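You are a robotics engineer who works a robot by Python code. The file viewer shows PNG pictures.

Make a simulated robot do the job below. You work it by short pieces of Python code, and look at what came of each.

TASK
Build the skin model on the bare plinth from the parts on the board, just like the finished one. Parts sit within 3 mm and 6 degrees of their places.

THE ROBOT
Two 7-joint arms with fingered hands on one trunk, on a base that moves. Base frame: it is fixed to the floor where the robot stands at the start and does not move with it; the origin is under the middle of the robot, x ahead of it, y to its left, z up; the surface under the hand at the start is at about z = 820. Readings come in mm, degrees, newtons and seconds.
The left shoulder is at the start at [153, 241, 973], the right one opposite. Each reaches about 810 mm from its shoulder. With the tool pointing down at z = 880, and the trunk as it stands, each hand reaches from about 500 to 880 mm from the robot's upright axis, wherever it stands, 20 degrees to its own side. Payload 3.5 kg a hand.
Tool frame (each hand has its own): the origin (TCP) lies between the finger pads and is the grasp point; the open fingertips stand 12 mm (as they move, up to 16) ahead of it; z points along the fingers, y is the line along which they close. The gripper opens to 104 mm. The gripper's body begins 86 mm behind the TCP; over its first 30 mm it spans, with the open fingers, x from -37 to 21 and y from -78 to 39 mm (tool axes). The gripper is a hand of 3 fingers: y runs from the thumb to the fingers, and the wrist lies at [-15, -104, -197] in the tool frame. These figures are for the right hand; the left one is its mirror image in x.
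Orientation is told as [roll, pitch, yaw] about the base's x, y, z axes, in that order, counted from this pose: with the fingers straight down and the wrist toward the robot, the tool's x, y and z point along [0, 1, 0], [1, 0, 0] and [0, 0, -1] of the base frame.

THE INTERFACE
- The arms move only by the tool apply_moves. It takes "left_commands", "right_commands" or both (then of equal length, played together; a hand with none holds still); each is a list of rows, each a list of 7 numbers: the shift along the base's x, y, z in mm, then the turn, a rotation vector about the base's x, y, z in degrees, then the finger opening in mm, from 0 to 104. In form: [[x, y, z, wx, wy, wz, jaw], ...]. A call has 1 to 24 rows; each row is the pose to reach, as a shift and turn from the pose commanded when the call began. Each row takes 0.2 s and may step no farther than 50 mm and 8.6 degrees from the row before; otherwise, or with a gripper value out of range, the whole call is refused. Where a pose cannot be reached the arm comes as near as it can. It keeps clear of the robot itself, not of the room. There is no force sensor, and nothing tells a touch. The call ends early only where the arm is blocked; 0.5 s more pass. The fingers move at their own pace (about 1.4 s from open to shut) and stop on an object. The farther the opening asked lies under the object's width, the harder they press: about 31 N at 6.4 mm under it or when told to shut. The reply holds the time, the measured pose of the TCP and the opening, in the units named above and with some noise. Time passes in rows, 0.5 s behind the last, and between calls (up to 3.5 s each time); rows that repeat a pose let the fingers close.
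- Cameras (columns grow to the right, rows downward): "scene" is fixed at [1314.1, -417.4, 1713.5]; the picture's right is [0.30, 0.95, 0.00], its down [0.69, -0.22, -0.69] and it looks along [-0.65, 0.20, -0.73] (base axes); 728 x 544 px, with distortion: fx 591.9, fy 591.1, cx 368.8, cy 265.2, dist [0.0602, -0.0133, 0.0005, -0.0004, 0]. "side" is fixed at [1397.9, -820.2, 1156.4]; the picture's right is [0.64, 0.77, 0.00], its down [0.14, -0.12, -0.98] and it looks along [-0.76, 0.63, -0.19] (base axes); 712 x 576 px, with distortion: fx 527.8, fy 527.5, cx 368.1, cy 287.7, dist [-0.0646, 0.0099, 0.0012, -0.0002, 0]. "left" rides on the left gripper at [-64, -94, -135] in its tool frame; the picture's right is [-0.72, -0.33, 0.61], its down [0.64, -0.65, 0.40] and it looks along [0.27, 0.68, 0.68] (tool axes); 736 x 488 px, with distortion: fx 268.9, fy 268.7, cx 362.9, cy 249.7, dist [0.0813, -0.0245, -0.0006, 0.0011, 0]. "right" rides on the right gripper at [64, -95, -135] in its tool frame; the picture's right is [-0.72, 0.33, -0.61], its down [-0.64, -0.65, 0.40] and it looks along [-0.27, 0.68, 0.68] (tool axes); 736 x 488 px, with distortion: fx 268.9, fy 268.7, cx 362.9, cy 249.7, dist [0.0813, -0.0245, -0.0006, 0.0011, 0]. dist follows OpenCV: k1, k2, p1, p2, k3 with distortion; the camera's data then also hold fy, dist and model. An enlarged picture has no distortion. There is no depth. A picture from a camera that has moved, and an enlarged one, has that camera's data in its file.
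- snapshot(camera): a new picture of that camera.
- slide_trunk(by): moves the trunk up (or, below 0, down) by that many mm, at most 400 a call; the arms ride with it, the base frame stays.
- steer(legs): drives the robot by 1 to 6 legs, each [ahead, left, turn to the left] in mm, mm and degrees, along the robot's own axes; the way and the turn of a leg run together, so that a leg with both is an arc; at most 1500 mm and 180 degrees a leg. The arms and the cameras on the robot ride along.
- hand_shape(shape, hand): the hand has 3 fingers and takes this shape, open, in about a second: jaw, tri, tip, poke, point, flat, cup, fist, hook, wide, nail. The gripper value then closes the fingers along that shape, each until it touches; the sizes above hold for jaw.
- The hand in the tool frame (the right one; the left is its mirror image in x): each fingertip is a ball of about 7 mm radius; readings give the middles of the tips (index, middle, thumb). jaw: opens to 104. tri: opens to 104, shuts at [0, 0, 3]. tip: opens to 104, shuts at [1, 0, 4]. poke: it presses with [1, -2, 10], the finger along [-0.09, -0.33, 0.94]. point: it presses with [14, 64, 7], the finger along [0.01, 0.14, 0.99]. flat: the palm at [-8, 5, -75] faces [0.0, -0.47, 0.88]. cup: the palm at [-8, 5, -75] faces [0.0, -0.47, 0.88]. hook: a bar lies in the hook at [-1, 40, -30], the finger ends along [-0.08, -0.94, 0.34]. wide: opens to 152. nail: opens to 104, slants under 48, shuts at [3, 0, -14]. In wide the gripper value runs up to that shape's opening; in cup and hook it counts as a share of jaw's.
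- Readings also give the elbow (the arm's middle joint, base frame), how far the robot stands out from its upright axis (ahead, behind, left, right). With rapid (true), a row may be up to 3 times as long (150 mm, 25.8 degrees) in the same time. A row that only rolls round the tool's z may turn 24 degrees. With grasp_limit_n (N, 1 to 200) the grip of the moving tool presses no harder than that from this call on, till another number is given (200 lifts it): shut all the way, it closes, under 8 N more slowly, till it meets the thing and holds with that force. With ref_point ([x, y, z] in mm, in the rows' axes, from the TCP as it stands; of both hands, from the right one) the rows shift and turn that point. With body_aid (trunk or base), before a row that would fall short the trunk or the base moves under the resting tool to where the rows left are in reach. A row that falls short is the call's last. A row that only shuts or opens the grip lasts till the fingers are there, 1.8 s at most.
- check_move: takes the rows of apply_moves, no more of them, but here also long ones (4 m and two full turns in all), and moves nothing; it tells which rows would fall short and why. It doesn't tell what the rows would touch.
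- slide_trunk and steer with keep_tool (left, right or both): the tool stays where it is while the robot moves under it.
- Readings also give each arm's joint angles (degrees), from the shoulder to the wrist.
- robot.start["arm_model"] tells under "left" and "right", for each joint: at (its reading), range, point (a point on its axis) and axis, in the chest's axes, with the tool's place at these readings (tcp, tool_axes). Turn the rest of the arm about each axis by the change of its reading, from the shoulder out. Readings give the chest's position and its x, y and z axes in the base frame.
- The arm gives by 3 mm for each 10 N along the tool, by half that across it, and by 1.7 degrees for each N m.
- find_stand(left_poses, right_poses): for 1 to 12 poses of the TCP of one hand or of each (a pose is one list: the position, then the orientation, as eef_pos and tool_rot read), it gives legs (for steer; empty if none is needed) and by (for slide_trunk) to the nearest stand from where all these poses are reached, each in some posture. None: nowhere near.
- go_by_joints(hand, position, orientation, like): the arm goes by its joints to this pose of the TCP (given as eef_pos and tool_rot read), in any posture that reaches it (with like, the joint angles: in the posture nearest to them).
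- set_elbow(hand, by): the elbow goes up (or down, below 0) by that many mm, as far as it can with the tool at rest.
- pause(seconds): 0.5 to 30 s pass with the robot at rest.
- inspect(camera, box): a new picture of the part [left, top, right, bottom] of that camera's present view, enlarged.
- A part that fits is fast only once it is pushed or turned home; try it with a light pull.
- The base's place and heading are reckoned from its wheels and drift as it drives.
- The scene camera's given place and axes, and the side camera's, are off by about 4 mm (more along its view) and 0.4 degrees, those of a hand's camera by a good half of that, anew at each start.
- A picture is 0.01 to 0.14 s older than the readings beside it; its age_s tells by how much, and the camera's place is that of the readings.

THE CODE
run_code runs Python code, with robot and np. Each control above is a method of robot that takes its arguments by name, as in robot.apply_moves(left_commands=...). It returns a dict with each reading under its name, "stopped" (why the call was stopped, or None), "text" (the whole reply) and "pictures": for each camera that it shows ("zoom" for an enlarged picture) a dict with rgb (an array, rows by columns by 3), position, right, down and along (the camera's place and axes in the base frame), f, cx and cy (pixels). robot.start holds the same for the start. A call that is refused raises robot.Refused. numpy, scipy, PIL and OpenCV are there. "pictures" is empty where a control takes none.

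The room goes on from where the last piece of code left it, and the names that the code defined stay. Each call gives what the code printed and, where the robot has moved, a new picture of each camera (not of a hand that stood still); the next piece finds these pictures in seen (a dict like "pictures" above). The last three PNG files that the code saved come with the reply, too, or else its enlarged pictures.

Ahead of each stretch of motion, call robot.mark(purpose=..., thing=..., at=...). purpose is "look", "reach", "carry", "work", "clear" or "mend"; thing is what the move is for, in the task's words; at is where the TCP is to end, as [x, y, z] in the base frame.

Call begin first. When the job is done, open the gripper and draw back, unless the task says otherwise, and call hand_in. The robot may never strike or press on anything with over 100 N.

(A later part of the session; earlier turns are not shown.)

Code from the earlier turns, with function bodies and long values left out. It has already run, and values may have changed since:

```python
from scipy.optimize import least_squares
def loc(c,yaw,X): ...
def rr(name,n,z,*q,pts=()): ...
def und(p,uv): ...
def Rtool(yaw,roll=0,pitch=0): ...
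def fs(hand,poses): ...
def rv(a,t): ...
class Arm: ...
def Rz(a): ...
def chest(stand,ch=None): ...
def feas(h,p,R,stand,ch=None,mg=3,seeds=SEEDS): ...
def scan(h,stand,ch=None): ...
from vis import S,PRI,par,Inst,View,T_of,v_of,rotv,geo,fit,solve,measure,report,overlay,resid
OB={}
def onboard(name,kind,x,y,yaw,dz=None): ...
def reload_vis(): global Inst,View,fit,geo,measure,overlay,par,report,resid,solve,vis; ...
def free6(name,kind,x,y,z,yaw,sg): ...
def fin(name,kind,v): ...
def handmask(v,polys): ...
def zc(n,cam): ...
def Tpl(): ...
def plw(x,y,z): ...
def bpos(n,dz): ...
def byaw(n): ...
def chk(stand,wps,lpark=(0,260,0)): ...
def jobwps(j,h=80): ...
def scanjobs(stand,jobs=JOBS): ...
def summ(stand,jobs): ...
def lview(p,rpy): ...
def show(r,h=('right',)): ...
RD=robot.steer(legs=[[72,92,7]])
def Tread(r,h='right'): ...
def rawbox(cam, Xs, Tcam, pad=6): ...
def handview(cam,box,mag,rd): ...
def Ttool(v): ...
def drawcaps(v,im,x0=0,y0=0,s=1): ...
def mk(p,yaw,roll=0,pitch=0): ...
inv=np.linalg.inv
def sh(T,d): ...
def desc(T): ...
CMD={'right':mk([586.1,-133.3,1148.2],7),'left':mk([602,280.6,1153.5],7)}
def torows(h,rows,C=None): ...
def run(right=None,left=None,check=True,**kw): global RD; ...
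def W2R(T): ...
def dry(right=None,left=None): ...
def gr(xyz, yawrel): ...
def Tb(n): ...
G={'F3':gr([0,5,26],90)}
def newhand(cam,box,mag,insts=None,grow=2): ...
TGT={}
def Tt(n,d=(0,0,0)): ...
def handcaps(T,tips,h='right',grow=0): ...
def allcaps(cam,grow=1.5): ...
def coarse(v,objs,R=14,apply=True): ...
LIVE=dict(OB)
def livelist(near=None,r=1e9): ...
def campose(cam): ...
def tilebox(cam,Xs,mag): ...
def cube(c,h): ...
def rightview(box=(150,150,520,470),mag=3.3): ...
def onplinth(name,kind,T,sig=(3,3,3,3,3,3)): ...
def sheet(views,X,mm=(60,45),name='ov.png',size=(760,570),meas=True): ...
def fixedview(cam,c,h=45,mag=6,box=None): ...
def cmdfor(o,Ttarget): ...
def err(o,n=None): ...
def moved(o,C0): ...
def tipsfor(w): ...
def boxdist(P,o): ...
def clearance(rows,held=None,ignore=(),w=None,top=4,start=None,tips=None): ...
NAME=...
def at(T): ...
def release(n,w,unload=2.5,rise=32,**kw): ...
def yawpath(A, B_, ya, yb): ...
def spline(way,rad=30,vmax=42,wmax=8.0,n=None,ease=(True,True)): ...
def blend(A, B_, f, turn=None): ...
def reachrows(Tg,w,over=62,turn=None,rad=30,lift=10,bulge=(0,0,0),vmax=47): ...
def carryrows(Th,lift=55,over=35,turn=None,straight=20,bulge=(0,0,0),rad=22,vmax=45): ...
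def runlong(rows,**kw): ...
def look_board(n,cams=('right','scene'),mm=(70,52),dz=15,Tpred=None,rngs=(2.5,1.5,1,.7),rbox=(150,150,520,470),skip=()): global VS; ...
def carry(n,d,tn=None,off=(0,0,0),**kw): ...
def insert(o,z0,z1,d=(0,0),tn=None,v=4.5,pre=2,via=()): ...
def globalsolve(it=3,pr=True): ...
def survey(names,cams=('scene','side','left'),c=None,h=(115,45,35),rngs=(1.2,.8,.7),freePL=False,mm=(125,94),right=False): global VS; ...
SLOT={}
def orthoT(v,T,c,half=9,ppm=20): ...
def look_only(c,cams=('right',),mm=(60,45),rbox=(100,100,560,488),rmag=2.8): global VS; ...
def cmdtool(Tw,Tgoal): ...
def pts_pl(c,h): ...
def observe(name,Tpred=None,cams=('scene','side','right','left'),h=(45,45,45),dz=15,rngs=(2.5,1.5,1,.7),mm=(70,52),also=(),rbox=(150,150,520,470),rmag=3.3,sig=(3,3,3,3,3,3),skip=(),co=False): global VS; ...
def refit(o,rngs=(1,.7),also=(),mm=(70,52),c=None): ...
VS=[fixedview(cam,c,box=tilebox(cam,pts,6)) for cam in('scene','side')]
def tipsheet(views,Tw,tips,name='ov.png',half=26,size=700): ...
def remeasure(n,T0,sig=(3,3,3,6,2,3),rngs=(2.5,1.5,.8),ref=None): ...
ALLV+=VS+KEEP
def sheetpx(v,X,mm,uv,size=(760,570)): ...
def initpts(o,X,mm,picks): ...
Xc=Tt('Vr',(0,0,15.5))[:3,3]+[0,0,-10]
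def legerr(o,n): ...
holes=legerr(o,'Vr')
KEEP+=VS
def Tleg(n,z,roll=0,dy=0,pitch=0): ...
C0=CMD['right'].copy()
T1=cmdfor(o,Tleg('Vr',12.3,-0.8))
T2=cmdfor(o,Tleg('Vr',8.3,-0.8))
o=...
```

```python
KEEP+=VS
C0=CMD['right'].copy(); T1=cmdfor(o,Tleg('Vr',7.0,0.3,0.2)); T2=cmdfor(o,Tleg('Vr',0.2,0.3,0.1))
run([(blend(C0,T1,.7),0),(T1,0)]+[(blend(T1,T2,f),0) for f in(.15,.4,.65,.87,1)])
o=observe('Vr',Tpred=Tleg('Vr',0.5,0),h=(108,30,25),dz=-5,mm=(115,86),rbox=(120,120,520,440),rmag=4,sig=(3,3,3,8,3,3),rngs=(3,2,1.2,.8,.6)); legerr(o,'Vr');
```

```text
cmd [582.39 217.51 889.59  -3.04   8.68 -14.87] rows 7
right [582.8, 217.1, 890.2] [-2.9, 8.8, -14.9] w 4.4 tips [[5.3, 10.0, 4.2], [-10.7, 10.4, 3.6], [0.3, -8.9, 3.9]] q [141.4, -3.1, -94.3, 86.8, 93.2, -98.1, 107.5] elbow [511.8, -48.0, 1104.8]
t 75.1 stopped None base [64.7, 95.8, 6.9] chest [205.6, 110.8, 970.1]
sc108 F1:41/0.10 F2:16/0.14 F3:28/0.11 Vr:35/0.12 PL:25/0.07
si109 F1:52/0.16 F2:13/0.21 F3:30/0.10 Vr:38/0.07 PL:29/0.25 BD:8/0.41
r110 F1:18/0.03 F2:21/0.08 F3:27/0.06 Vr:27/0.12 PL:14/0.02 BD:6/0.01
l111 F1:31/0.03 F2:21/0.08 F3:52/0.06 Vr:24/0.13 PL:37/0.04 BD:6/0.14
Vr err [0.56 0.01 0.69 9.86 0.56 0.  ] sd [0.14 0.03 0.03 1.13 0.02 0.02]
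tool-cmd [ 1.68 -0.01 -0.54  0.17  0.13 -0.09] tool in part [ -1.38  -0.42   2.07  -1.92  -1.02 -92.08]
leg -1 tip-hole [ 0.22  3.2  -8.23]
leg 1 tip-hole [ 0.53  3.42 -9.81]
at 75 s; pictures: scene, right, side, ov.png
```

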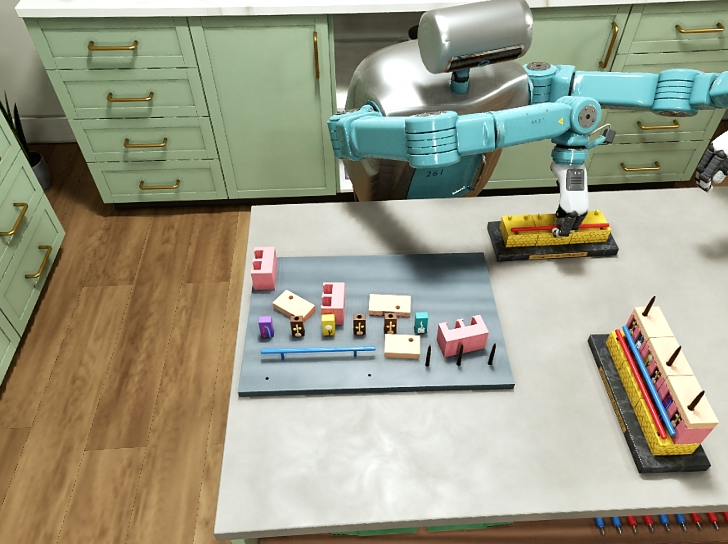

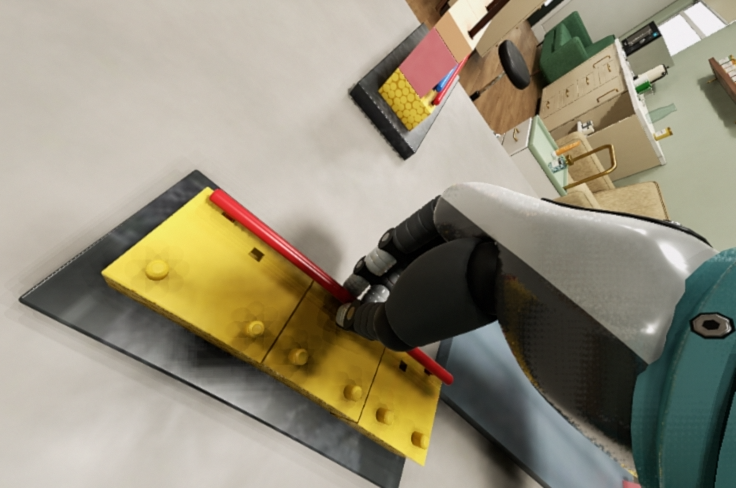

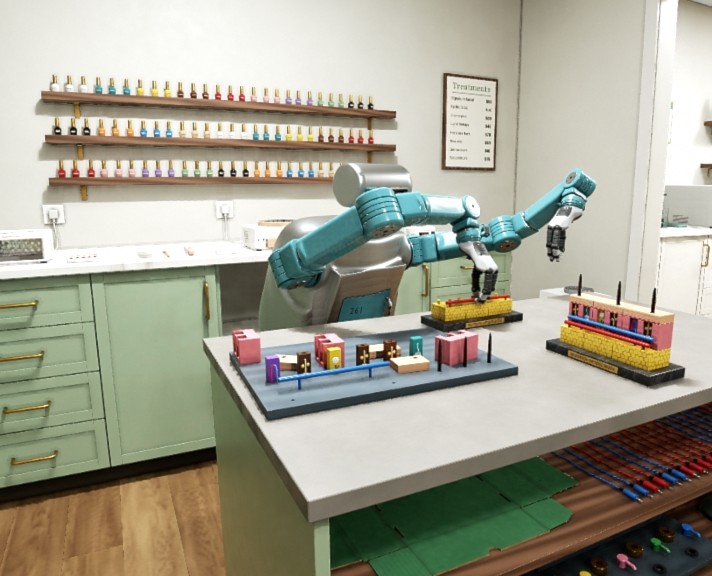

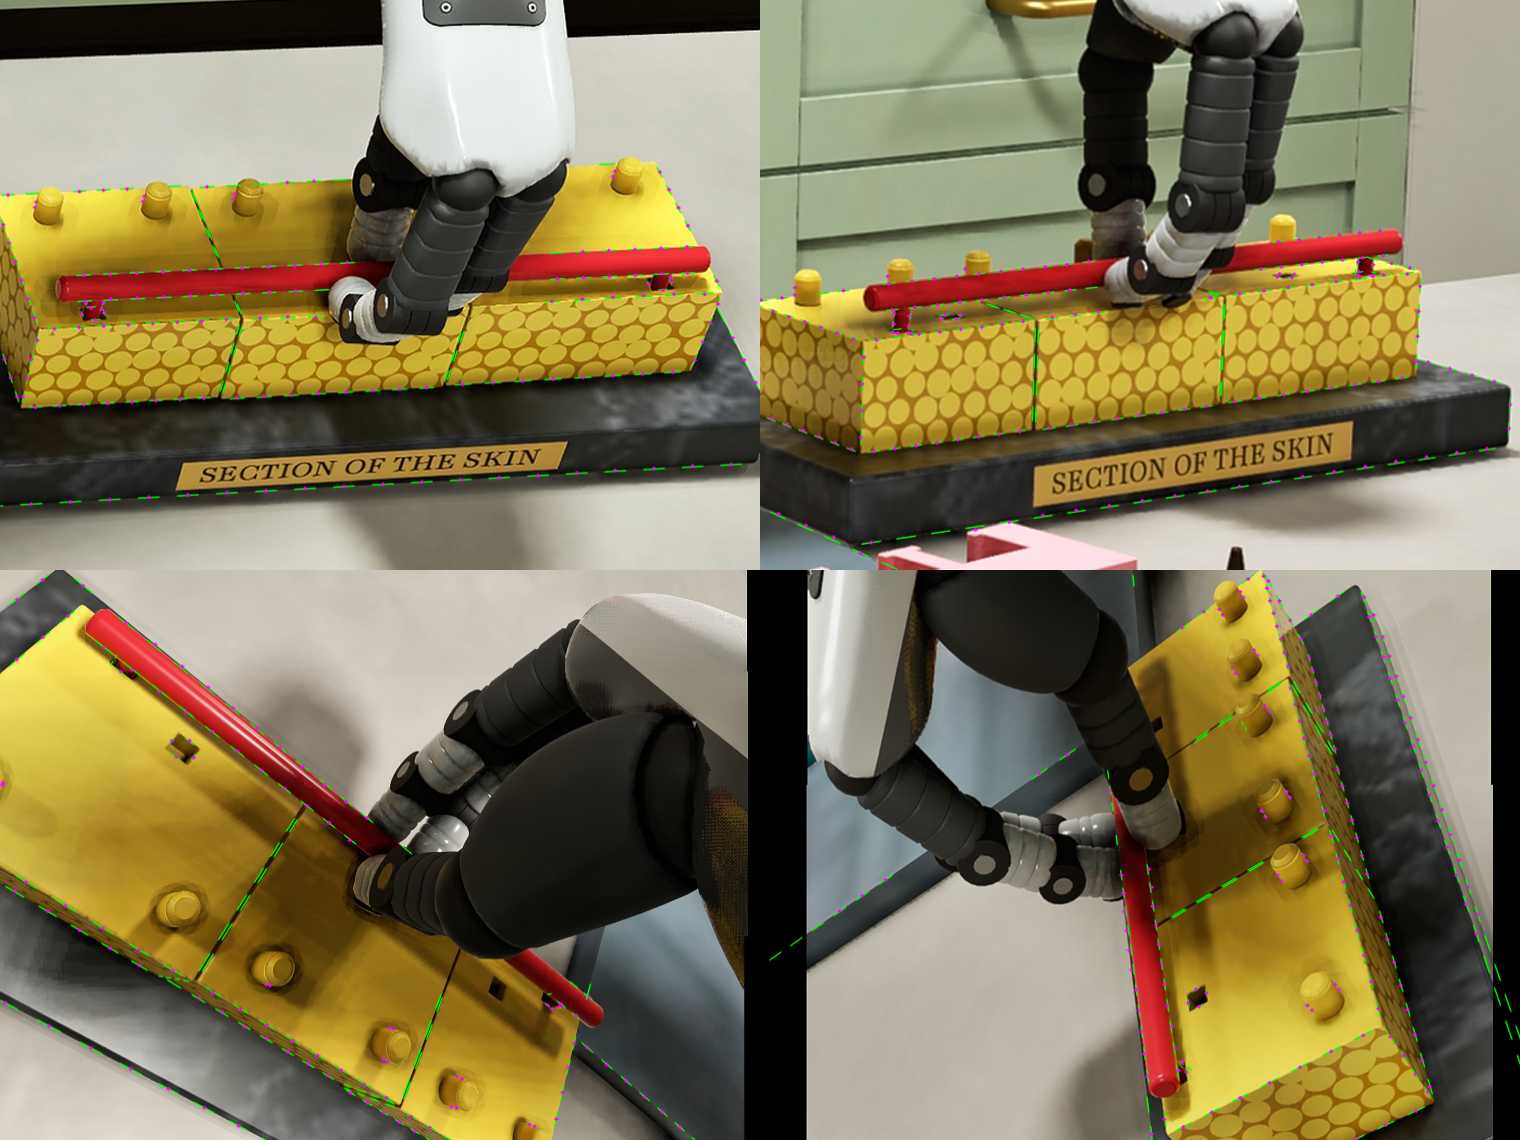

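```python
KEEP+=VS
C=CMD['right']; E=sh(C,[0,0,30]); robot.mark(purpose='clear',thing=NAME['Vr'],at=at(E))
run([(C,17)]+spline([(C,17),(E,17)],vmax=18,ease=(True,False)))
onplinth('Vr','Vr',Tt('Vr'))
G['Vb']=gr([0.3,-0.5,1.0],0); Tg=sh(W2R(Tb('Vb')@G['Vb']),[-1.6,-.5,0]); Tp=sh(Tg,[0,0,17])
rows=reachrows(Tp,17,over=48); clearance(rows+[(Tg,17)],top=4); print(len(rows))
robot.mark(purpose='reach',thing=NAME['Vb'],at=at(Tg))
run(rows)
Tw=look_only(Tb('Vb')[:3,3]+[0,0,10],('right','side','scene')); print(desc(inv(Tb('Vb'))@Tw))
x=remeasure('Vb',OB['Vb'].T()); Tw=Ttool(VS[0]); print(desc(inv(x.T())@Tw)); VB0=list(VS)
survey(['Vr'],h=(108,35,20),c=plw(0,-10,40));
```

```text
cmd [582.39 217.51 919.59  -3.04   8.68 -14.87] rows 4
right [580.4, 218.3, 920.4] [-2.9, 8.8, -15.0] w 14.6 tips [[5.9, 15.0, 3.9], [-11.5, 15.1, 3.9], [0.5, -14.9, 3.8]] q [143.9, -3.4, -92.6, 83.7, 95.4, -100.1, 104.8] elbow [501.0, -46.0, 1121.5]
t 77.2 stopped None base [64.7, 95.8, 6.9] chest [204.8, 110.9, 973.4]
clearance [('hand-Vb', 3.7, 18), ('hand-Iy', 6.6, 18), ('hand-BD', 10.1, 18), ('hand-Ia', 21.9, 18)]
17
cmd [ 710.07 -321.04  875.89   -0.01    0.02  -15.32] rows 17
right [711.0, -321.5, 875.5] [-0.1, 0.0, -15.3] w 14.6 tips [[5.9, 15.0, 3.9], [-11.5, 15.1, 3.9], [0.5, -14.9, 3.8]] q [136.0, 81.1, -96.7, 101.2, 72.1, -78.1, 42.2] elbow [360.5, -408.1, 994.2]
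t 80.9 stopped None base [64.7, 95.8, 6.9] chest [203.4, 111.2, 973.9]
coarse (array([-9., -3.]), np.float64(2.7964671251250306))
r113 D1:33/0.08 E1:23/0.08 E2:7/0.03 Ip:17/0.14 Ia:27/0.06 Iy:20/0.06 Ib:29/0.11 Vb:32/0.25 BD:14/0.06
si114 D1:42/0.11 E1:5/0.14 E2:17/0.18 E3:6/0.06 Ip:7/0.01 Ia:22/0.04 Ib:21/0.08 Ic:16/0.08 Vb:59/0.07 BD:21/0.11
sc115 D1:21/0.14 E2:11/0.07 E3:7/0.20 Ip:21/0.14 Ia:8/0.07 Iy:15/0.13 Ib:35/0.12 Vb:47/0.04 BD:10/0.14
noise [ 1.67  0.37  0.05  0.04 -0.    0.12] tool-cmd [-0.1  -0.67 -0.28 -0.    0.01  0.02]
[ -1.28   0.84  17.72  -0.     0.01 -89.98]
r113 D1:33/0.09 E1:23/0.03 E2:7/0.02 Ip:17/0.14 Ia:27/0.07 Iy:20/0.05 Ib:29/0.10 BD:14/0.02 Vb:32/0.20
si114 D1:42/0.11 E1:5/0.12 E2:17/0.16 E3:6/0.03 Ip:7/0.03 Ia:22/0.02 Ib:21/0.08 Ic:16/0.09 BD:21/0.08 Vb:59/0.07
sc115 D1:21/0.15 E2:11/0.15 E3:7/0.22 Ip:21/0.10 Ia:8/0.10 Iy:15/0.15 Ib:35/0.11 BD:10/0.07 Vb:47/0.02
Vb [ 0.16  0.26 -0.17  0.39  0.02  0.01] [0.03 0.03 0.03 0.12 0.44 0.02]
[ -1.43   0.71  17.84   0.01  -0.37 -89.98]
sc118 F1:46/0.08 F2:24/0.13 F3:36/0.12 Vr:50/0.01 PL:25/0.09
si119 F1:54/0.21 F2:23/0.37 F3:35/0.07 Vr:52/0.08 PL:33/0.26 BD:10/0.23
l120 F1:38/0.04 F2:23/0.05 F3:52/0.05 Vr:50/0.17 PL:58/0.02 BD:15/0.04
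Vr [-0.32  0.11 -0.28  0.25  0.03  0.04]
at 81 s; pictures: scene, right, side, ov.png
```

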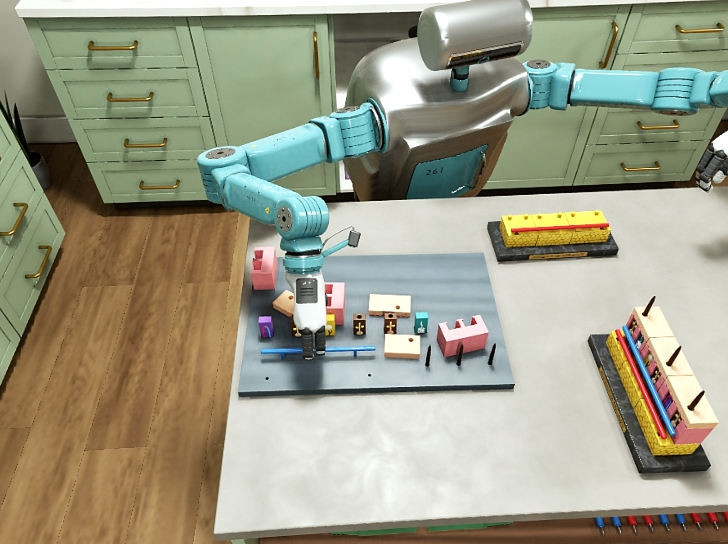

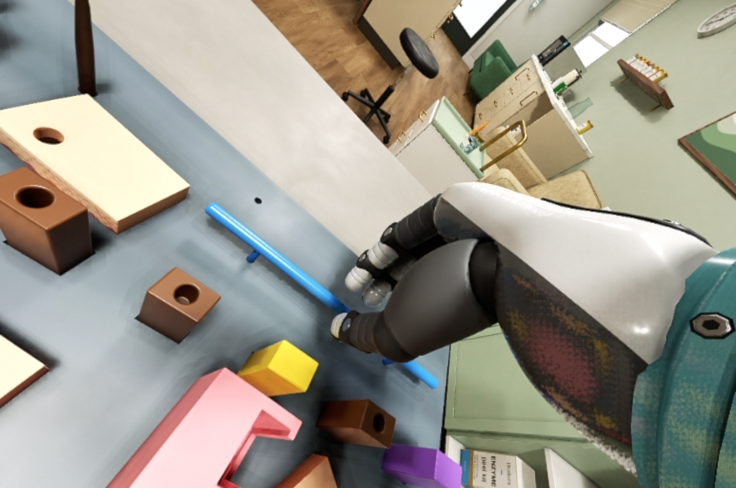

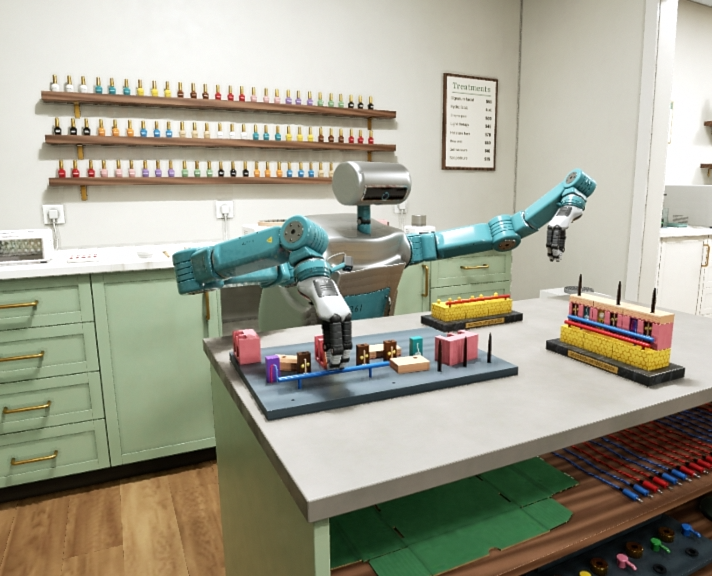

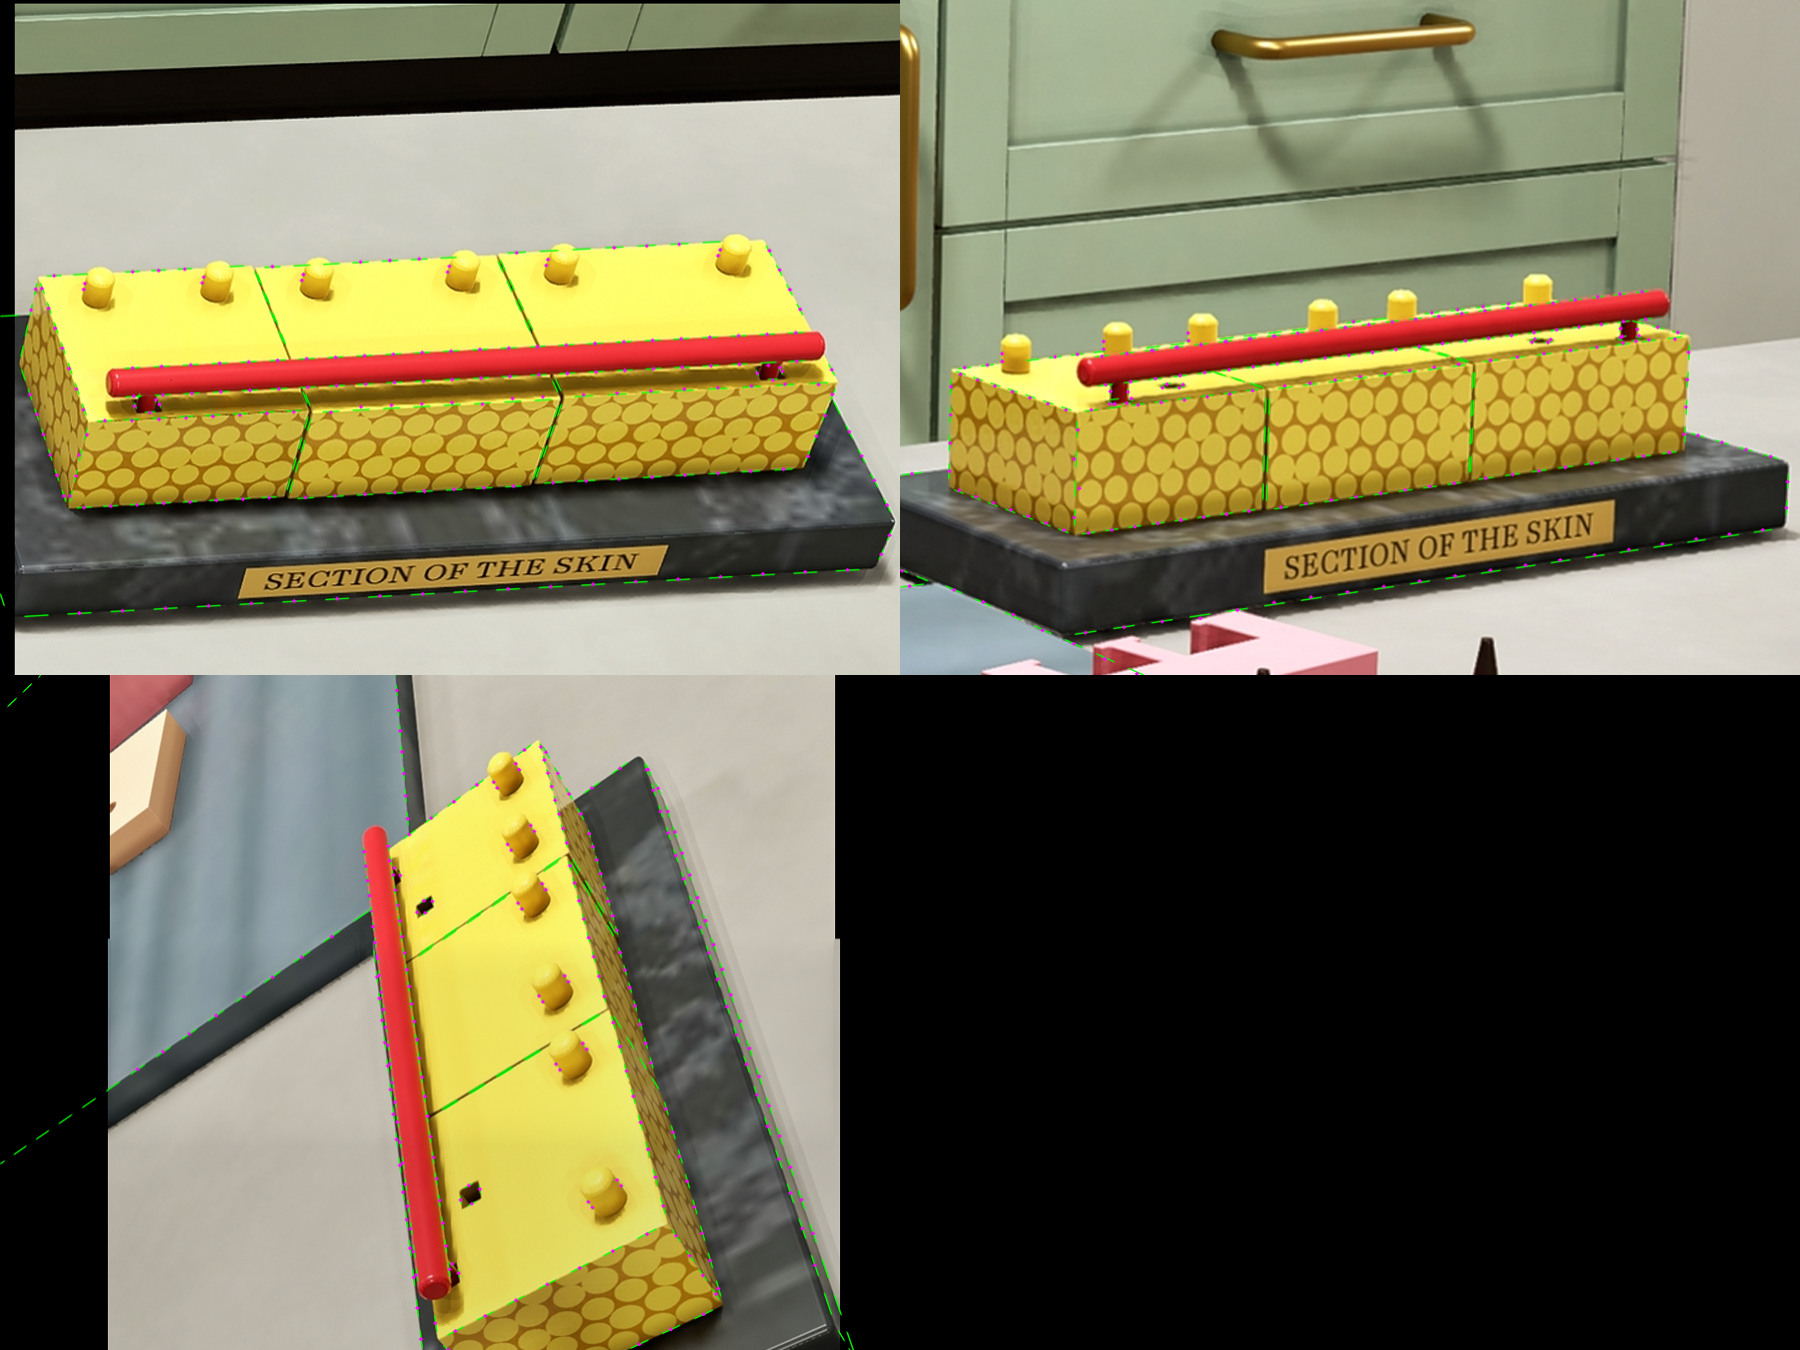

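```python
ALLV+=VB0
Tv0=x.T().copy(); Tv0[:3,:3]=OB['Vb'].T()[:3,:3]
G['Vb']=gr([0.3,-0.7,1.2],0); Tg=cmdtool(Tw,Tv0@G['Vb'])
rows=[(sh(Tg,[0,0,12]),17),(sh(Tg,[0,0,5]),17),(sh(Tg,[0,0,1]),17),(Tg,17),(Tg,0),(Tg,0),(sh(Tg,[0,0,1.5]),0),(sh(Tg,[0,0,3.3]),0),(sh(Tg,[0,0,5]),0)]
run(rows,grasp_limit_n=6)
G['Vb']=look_board('Vb',('right','scene','side'),mm=(110,82),dz=0,rbox=(100,100,560,488),rngs=(3.5,2.5,1.5,1,.7),Tpred=sh(Tv0,[0,0,4]))
print(v_of(inv(Tv0)@LIVE['Vb'].T()),desc(inv(Tv0)@Ttool(VS[0])))
```

```text
cmd [ 711.77 -319.72  864.25   -0.01   -0.01  -15.35] rows 9
right [713.2, -320.5, 864.0] [0.0, 0.0, -15.2] w 3.4 tips [[5.9, 9.1, 4.6], [-11.4, 10.6, 4.3], [0.3, -9.1, 3.4]] q [134.3, 81.2, -97.0, 101.5, 71.3, -76.4, 43.0] elbow [355.2, -407.6, 991.4]
t 83.8 stopped None base [64.7, 95.8, 6.9] chest [203.4, 111.3, 973.9]
r122 D1:30/0.08 E1:22/0.06 E2:6/0.03 Ip:12/0.17 Ia:26/0.06 Iy:16/0.08 Ib:29/0.07 Vb:36/0.01 BD:14/0.03
sc123 D1:18/0.17 E2:10/0.16 E3:7/0.22 Ip:21/0.13 Ia:11/0.13 Iy:14/0.20 Ib:35/0.11 Vb:50/0.04 BD:12/0.02
si124 D1:42/0.07 E1:6/0.13 E2:17/0.13 E3:6/0.04 Ip:6/0.02 Ia:21/0.04 Iy:2/0.12 Ib:18/0.10 Ic:15/0.10 Vb:56/0.11 BD:21/0.06
Vb moved [-0.52 -0.81  5.31  1.18 -1.   -0.14]
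tool-cmd [ 0.87 -0.39  0.19  0.06  0.04  0.09] tool in part [  1.36  -0.69   1.4   -0.93  -1.55 -89.79]
[-0.52 -0.85  5.31  1.57 -0.99 -0.13] [  0.81  -1.58   6.71   0.06   0.02 -89.94]
at 84 s; pictures: scene, right, side, ov.png
```

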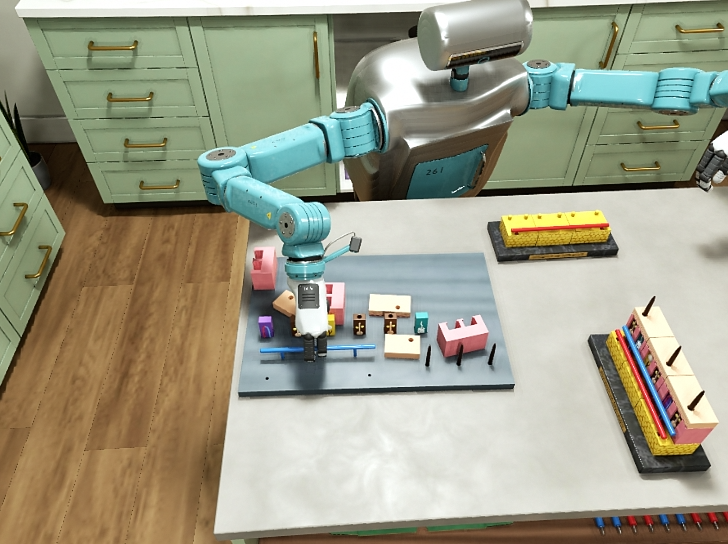

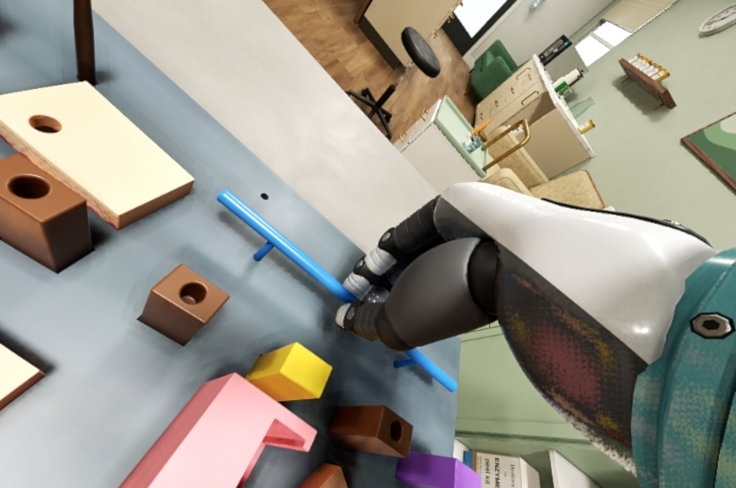

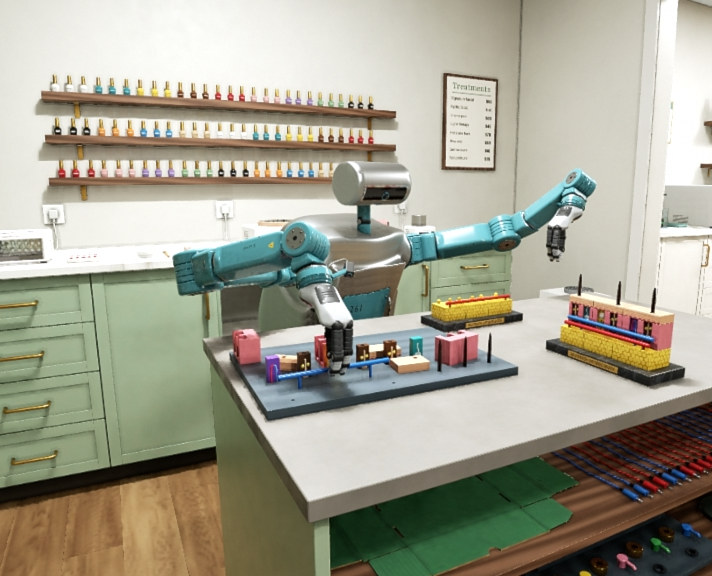

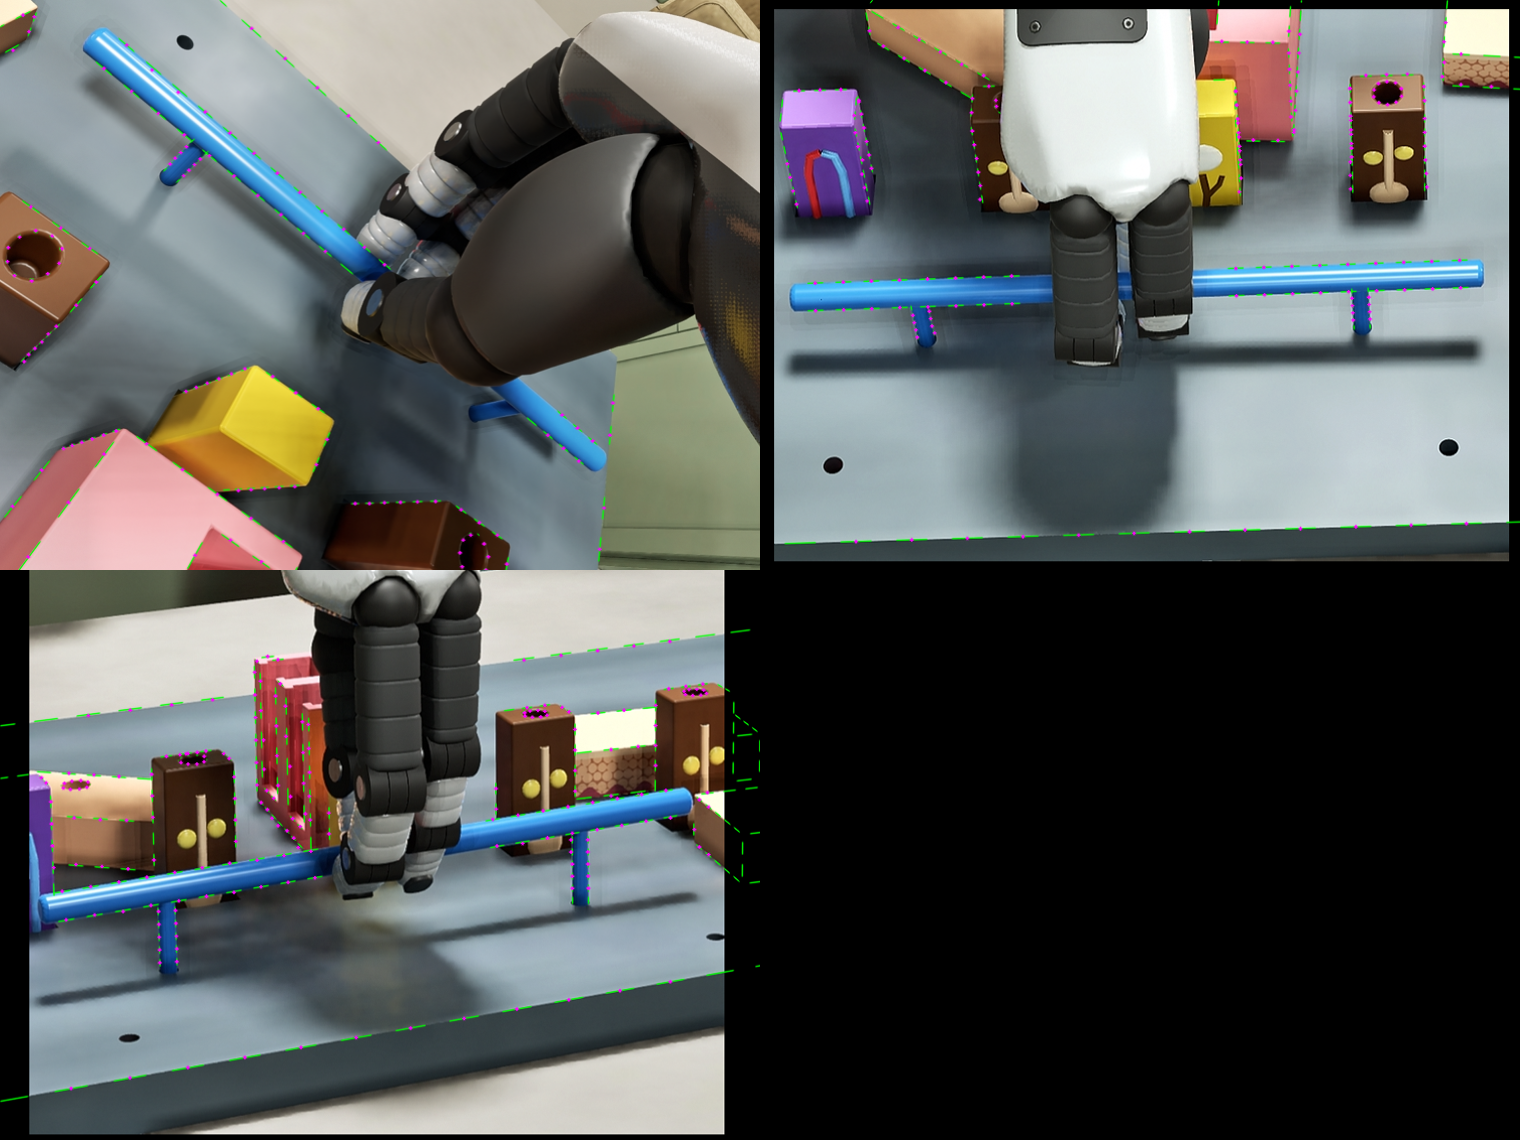

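```python
KEEP+=VS
TGT['Vb']=[-0.1,-15.0,53.4]
C0=CMD['right'].copy()
Th=sh(W2R(Tt('Vb',(0,6,19))@G['Vb']),[-1.6,-.2,0.4]); A=sh(C0,[0,0,7])
CMD_save=CMD['right']; CMD['right']=A; rows=carryrows(Th,lift=72,over=36,straight=25,vmax=42); CMD['right']=CMD_save
rows=[(sh(C0,[0,0,2.5]),0),(A,0)]+rows; clearance(rows,held=('Vb',G['Vb']),tips=RD['right_fingertips'],top=5); print(len(rows))
robot.mark(purpose='carry',thing=NAME['Vb'],at=at(W2R(Tt('Vb')@G['Vb'])))
runlong(rows)
Xc=Tt('Vb',(0,6,19))[:3,3]+[0,0,-12]
o=observe('Vb',Tpred=Tt('Vb',(0,6,19)),h=(108,30,28),dz=-12,mm=(115,86),rbox=(120,120,520,440),rmag=4,sig=(3,3,3,8,3,3),rngs=(3,2,1.2,.8)); legerr(o,'Vb');
```

```text
clearance [('part-BD', 0.2, 2), ('part-F1', 10.6, 22), ('part-Vr', 10.6, 22), ('part-F3', 10.7, 22), ('hand-Iy', 13.6, 1)]
22
cmd [568.08 222.73 917.18  -0.94  -1.56 -12.61] rows 22
right [568.1, 223.5, 916.0] [-0.7, -1.4, -12.5] w 3.7 tips [[5.9, 9.1, 4.6], [-11.4, 10.6, 4.3], [0.3, -9.1, 3.4]] q [144.5, -4.6, -92.6, 93.4, 87.5, -100.5, 113.6] elbow [492.1, -41.4, 1128.0]
t 88.6 stopped None base [64.7, 95.8, 6.9] chest [202.8, 110.5, 976.5]
sc126 F1:35/0.15 F2:17/0.17 F3:27/0.07 Vb:56/0.08 Vr:50/0.02 PL:21/0.11
si127 F1:54/0.15 F2:23/0.23 F3:35/0.13 Vb:59/0.07 Vr:52/0.06 PL:33/0.26 BD:9/0.35
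r128 F1:20/0.04 F2:18/0.10 F3:36/0.07 Vb:36/0.06 Vr:12/0.12 PL:26/0.03 BD:6/0.07
l129 F1:26/0.04 F2:23/0.07 F3:47/0.05 Vb:39/0.06 Vr:10/0.16 PL:43/0.07 BD:6/0.06
Vb err [ 0.82  6.39 17.74  1.01 -0.43 -0.84] sd [0.04 0.02 0.02 0.14 0.02 0.02]
tool-cmd [ 1.04  0.99 -2.11  0.18  0.19 -0.04] tool in part [  1.19  -0.33   0.94  -1.19  -2.37 -88.98]
leg -1 tip-hole [0.86 7.76 7.12]
leg 1 tip-hole [1.19 6.03 8.19]
at 89 s; pictures: scene, right, side, ov.png
```

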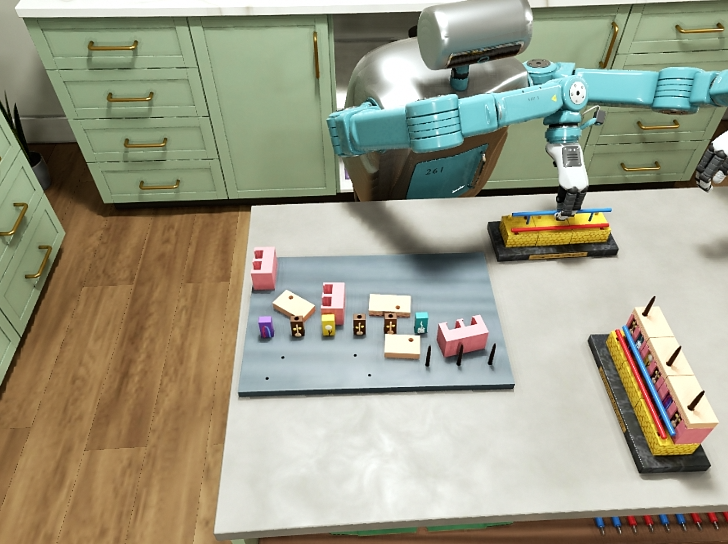

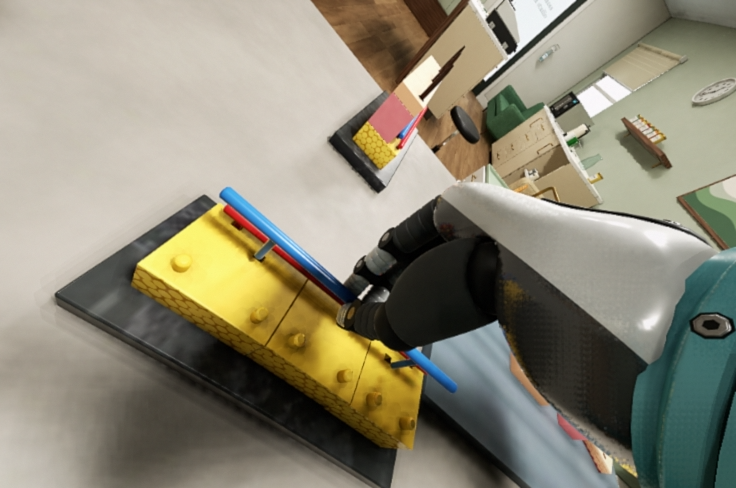

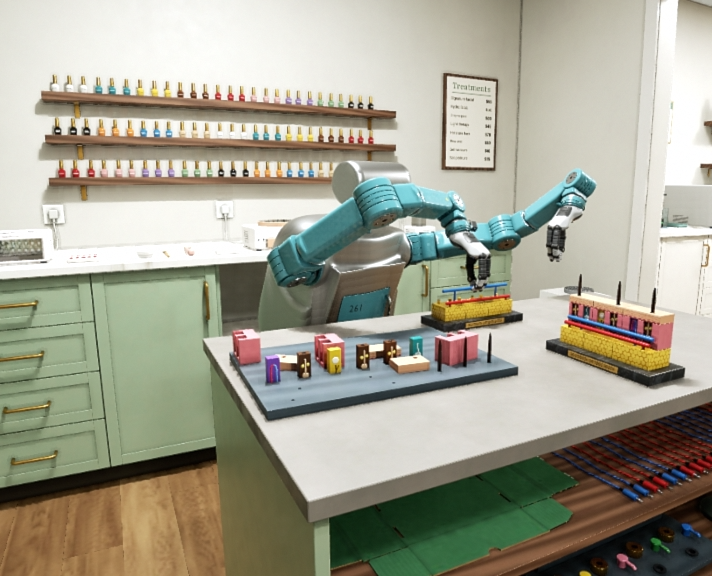

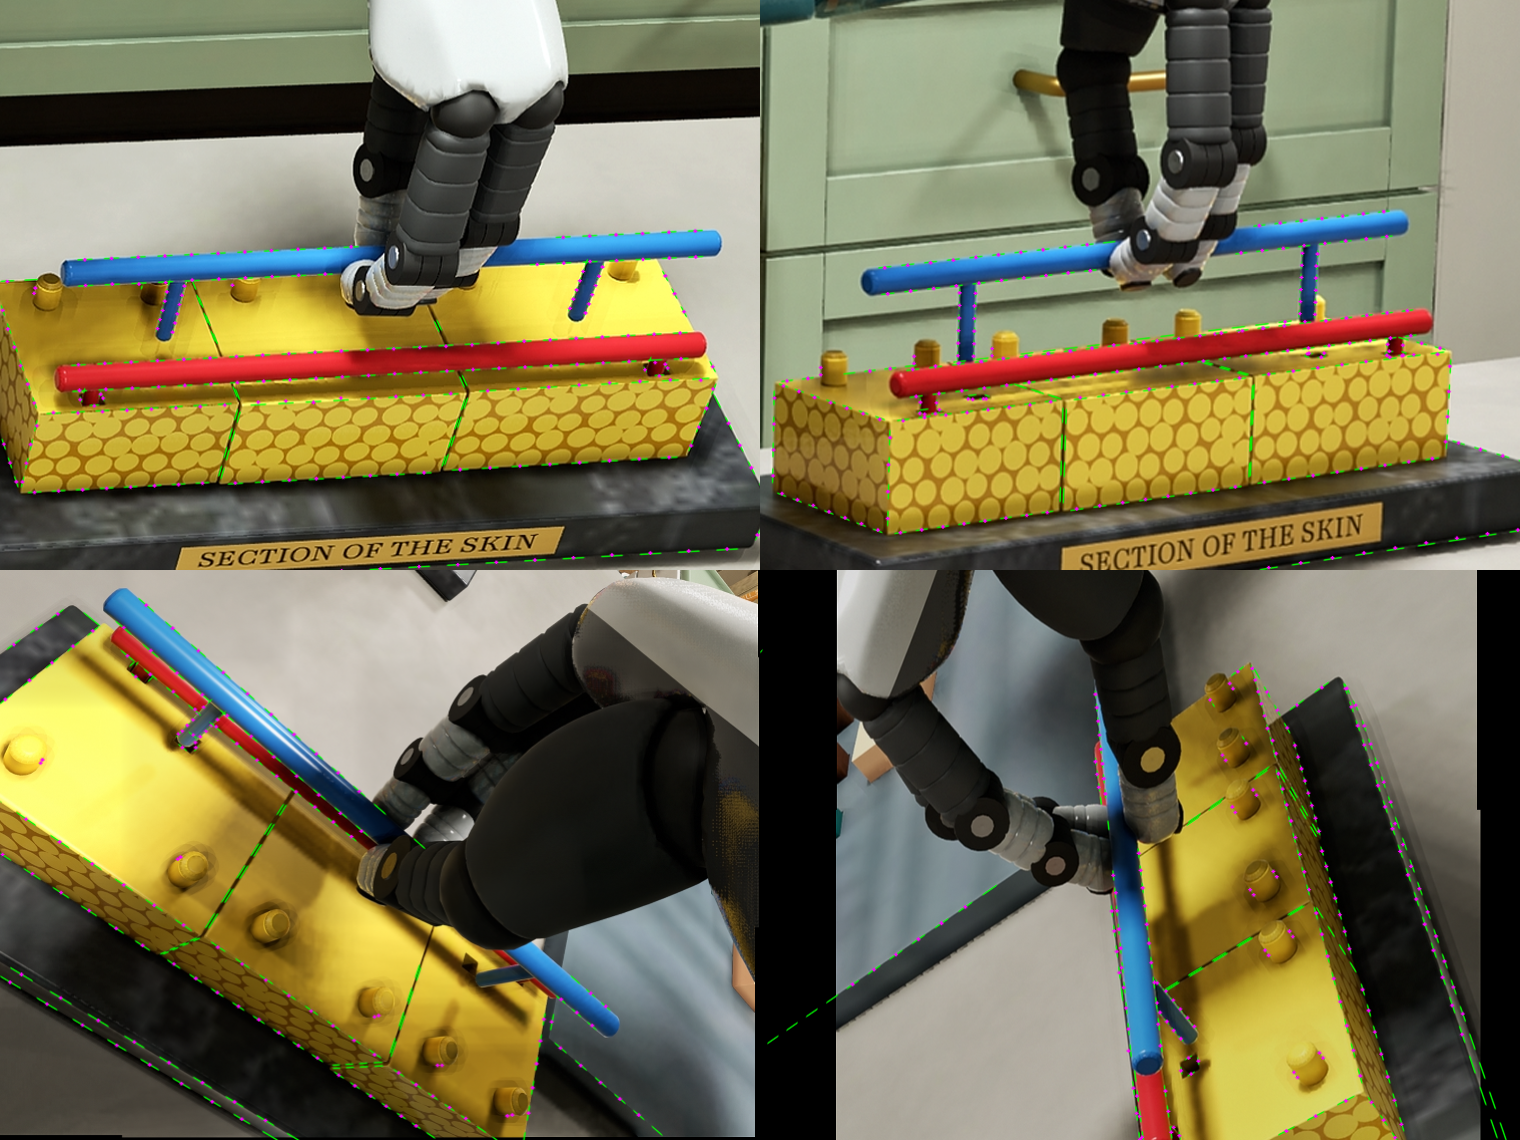

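```python
KEEP+=VS
C0=CMD['right'].copy(); T2=cmdfor(o,Tleg('Vb',12.2,0,0.2))
run([(blend(C0,T2,f),0) for f in(.3,.7,.93,1)])
o=observe('Vb',Tpred=Tleg('Vb',12.2),h=(108,30,28),dz=-12,mm=(115,86),rbox=(120,120,520,440),rmag=4,sig=(3,3,3,8,3,3),rngs=(2,1.2,.8,.6)); legerr(o,'Vb');
```

```text
cmd [573.89 220.58 911.63  -1.38  -2.57 -11.76] rows 4
right [574.4, 220.6, 911.7] [-1.2, -2.6, -11.8] w 3.4 tips [[5.9, 9.1, 4.6], [-11.4, 10.6, 4.3], [0.3, -9.1, 3.4]] q [144.3, -4.4, -93.5, 94.0, 86.0, -100.0, 112.8] elbow [496.6, -42.4, 1124.4]
t 89.4 stopped None base [64.7, 95.8, 6.9] chest [202.8, 110.5, 976.5]
sc131 F1:38/0.15 F2:20/0.13 F3:27/0.08 Vb:53/0.04 Vr:50/0.08 PL:23/0.09
si132 F1:54/0.18 F2:23/0.23 F3:35/0.09 Vb:51/0.08 Vr:52/0.06 PL:32/0.22 BD:10/0.33
r133 F1:12/0.06 F2:18/0.04 F3:35/0.06 Vb:37/0.07 Vr:14/0.08 PL:20/0.05 BD:5/0.10
l134 F1:29/0.04 F2:22/0.08 F3:50/0.04 Vb:39/0.07 Vr:18/0.29 PL:37/0.06 BD:6/0.06
Vb err [ 0.19  0.41 14.14 -1.37 -0.09  0.71] sd [0.04 0.02 0.02 0.18 0.02 0.02]
tool-cmd [ 1.3   1.26 -0.21  0.19  0.05 -0.07] tool in part [  1.33  -0.75   0.88  -1.24  -1.13 -89.72]
leg -1 tip-hole [ 0.04 -1.18  3.91]
leg 1 tip-hole [0.38 0.55 4.2 ]
at 89 s; pictures: scene, right, side, ov.png
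```

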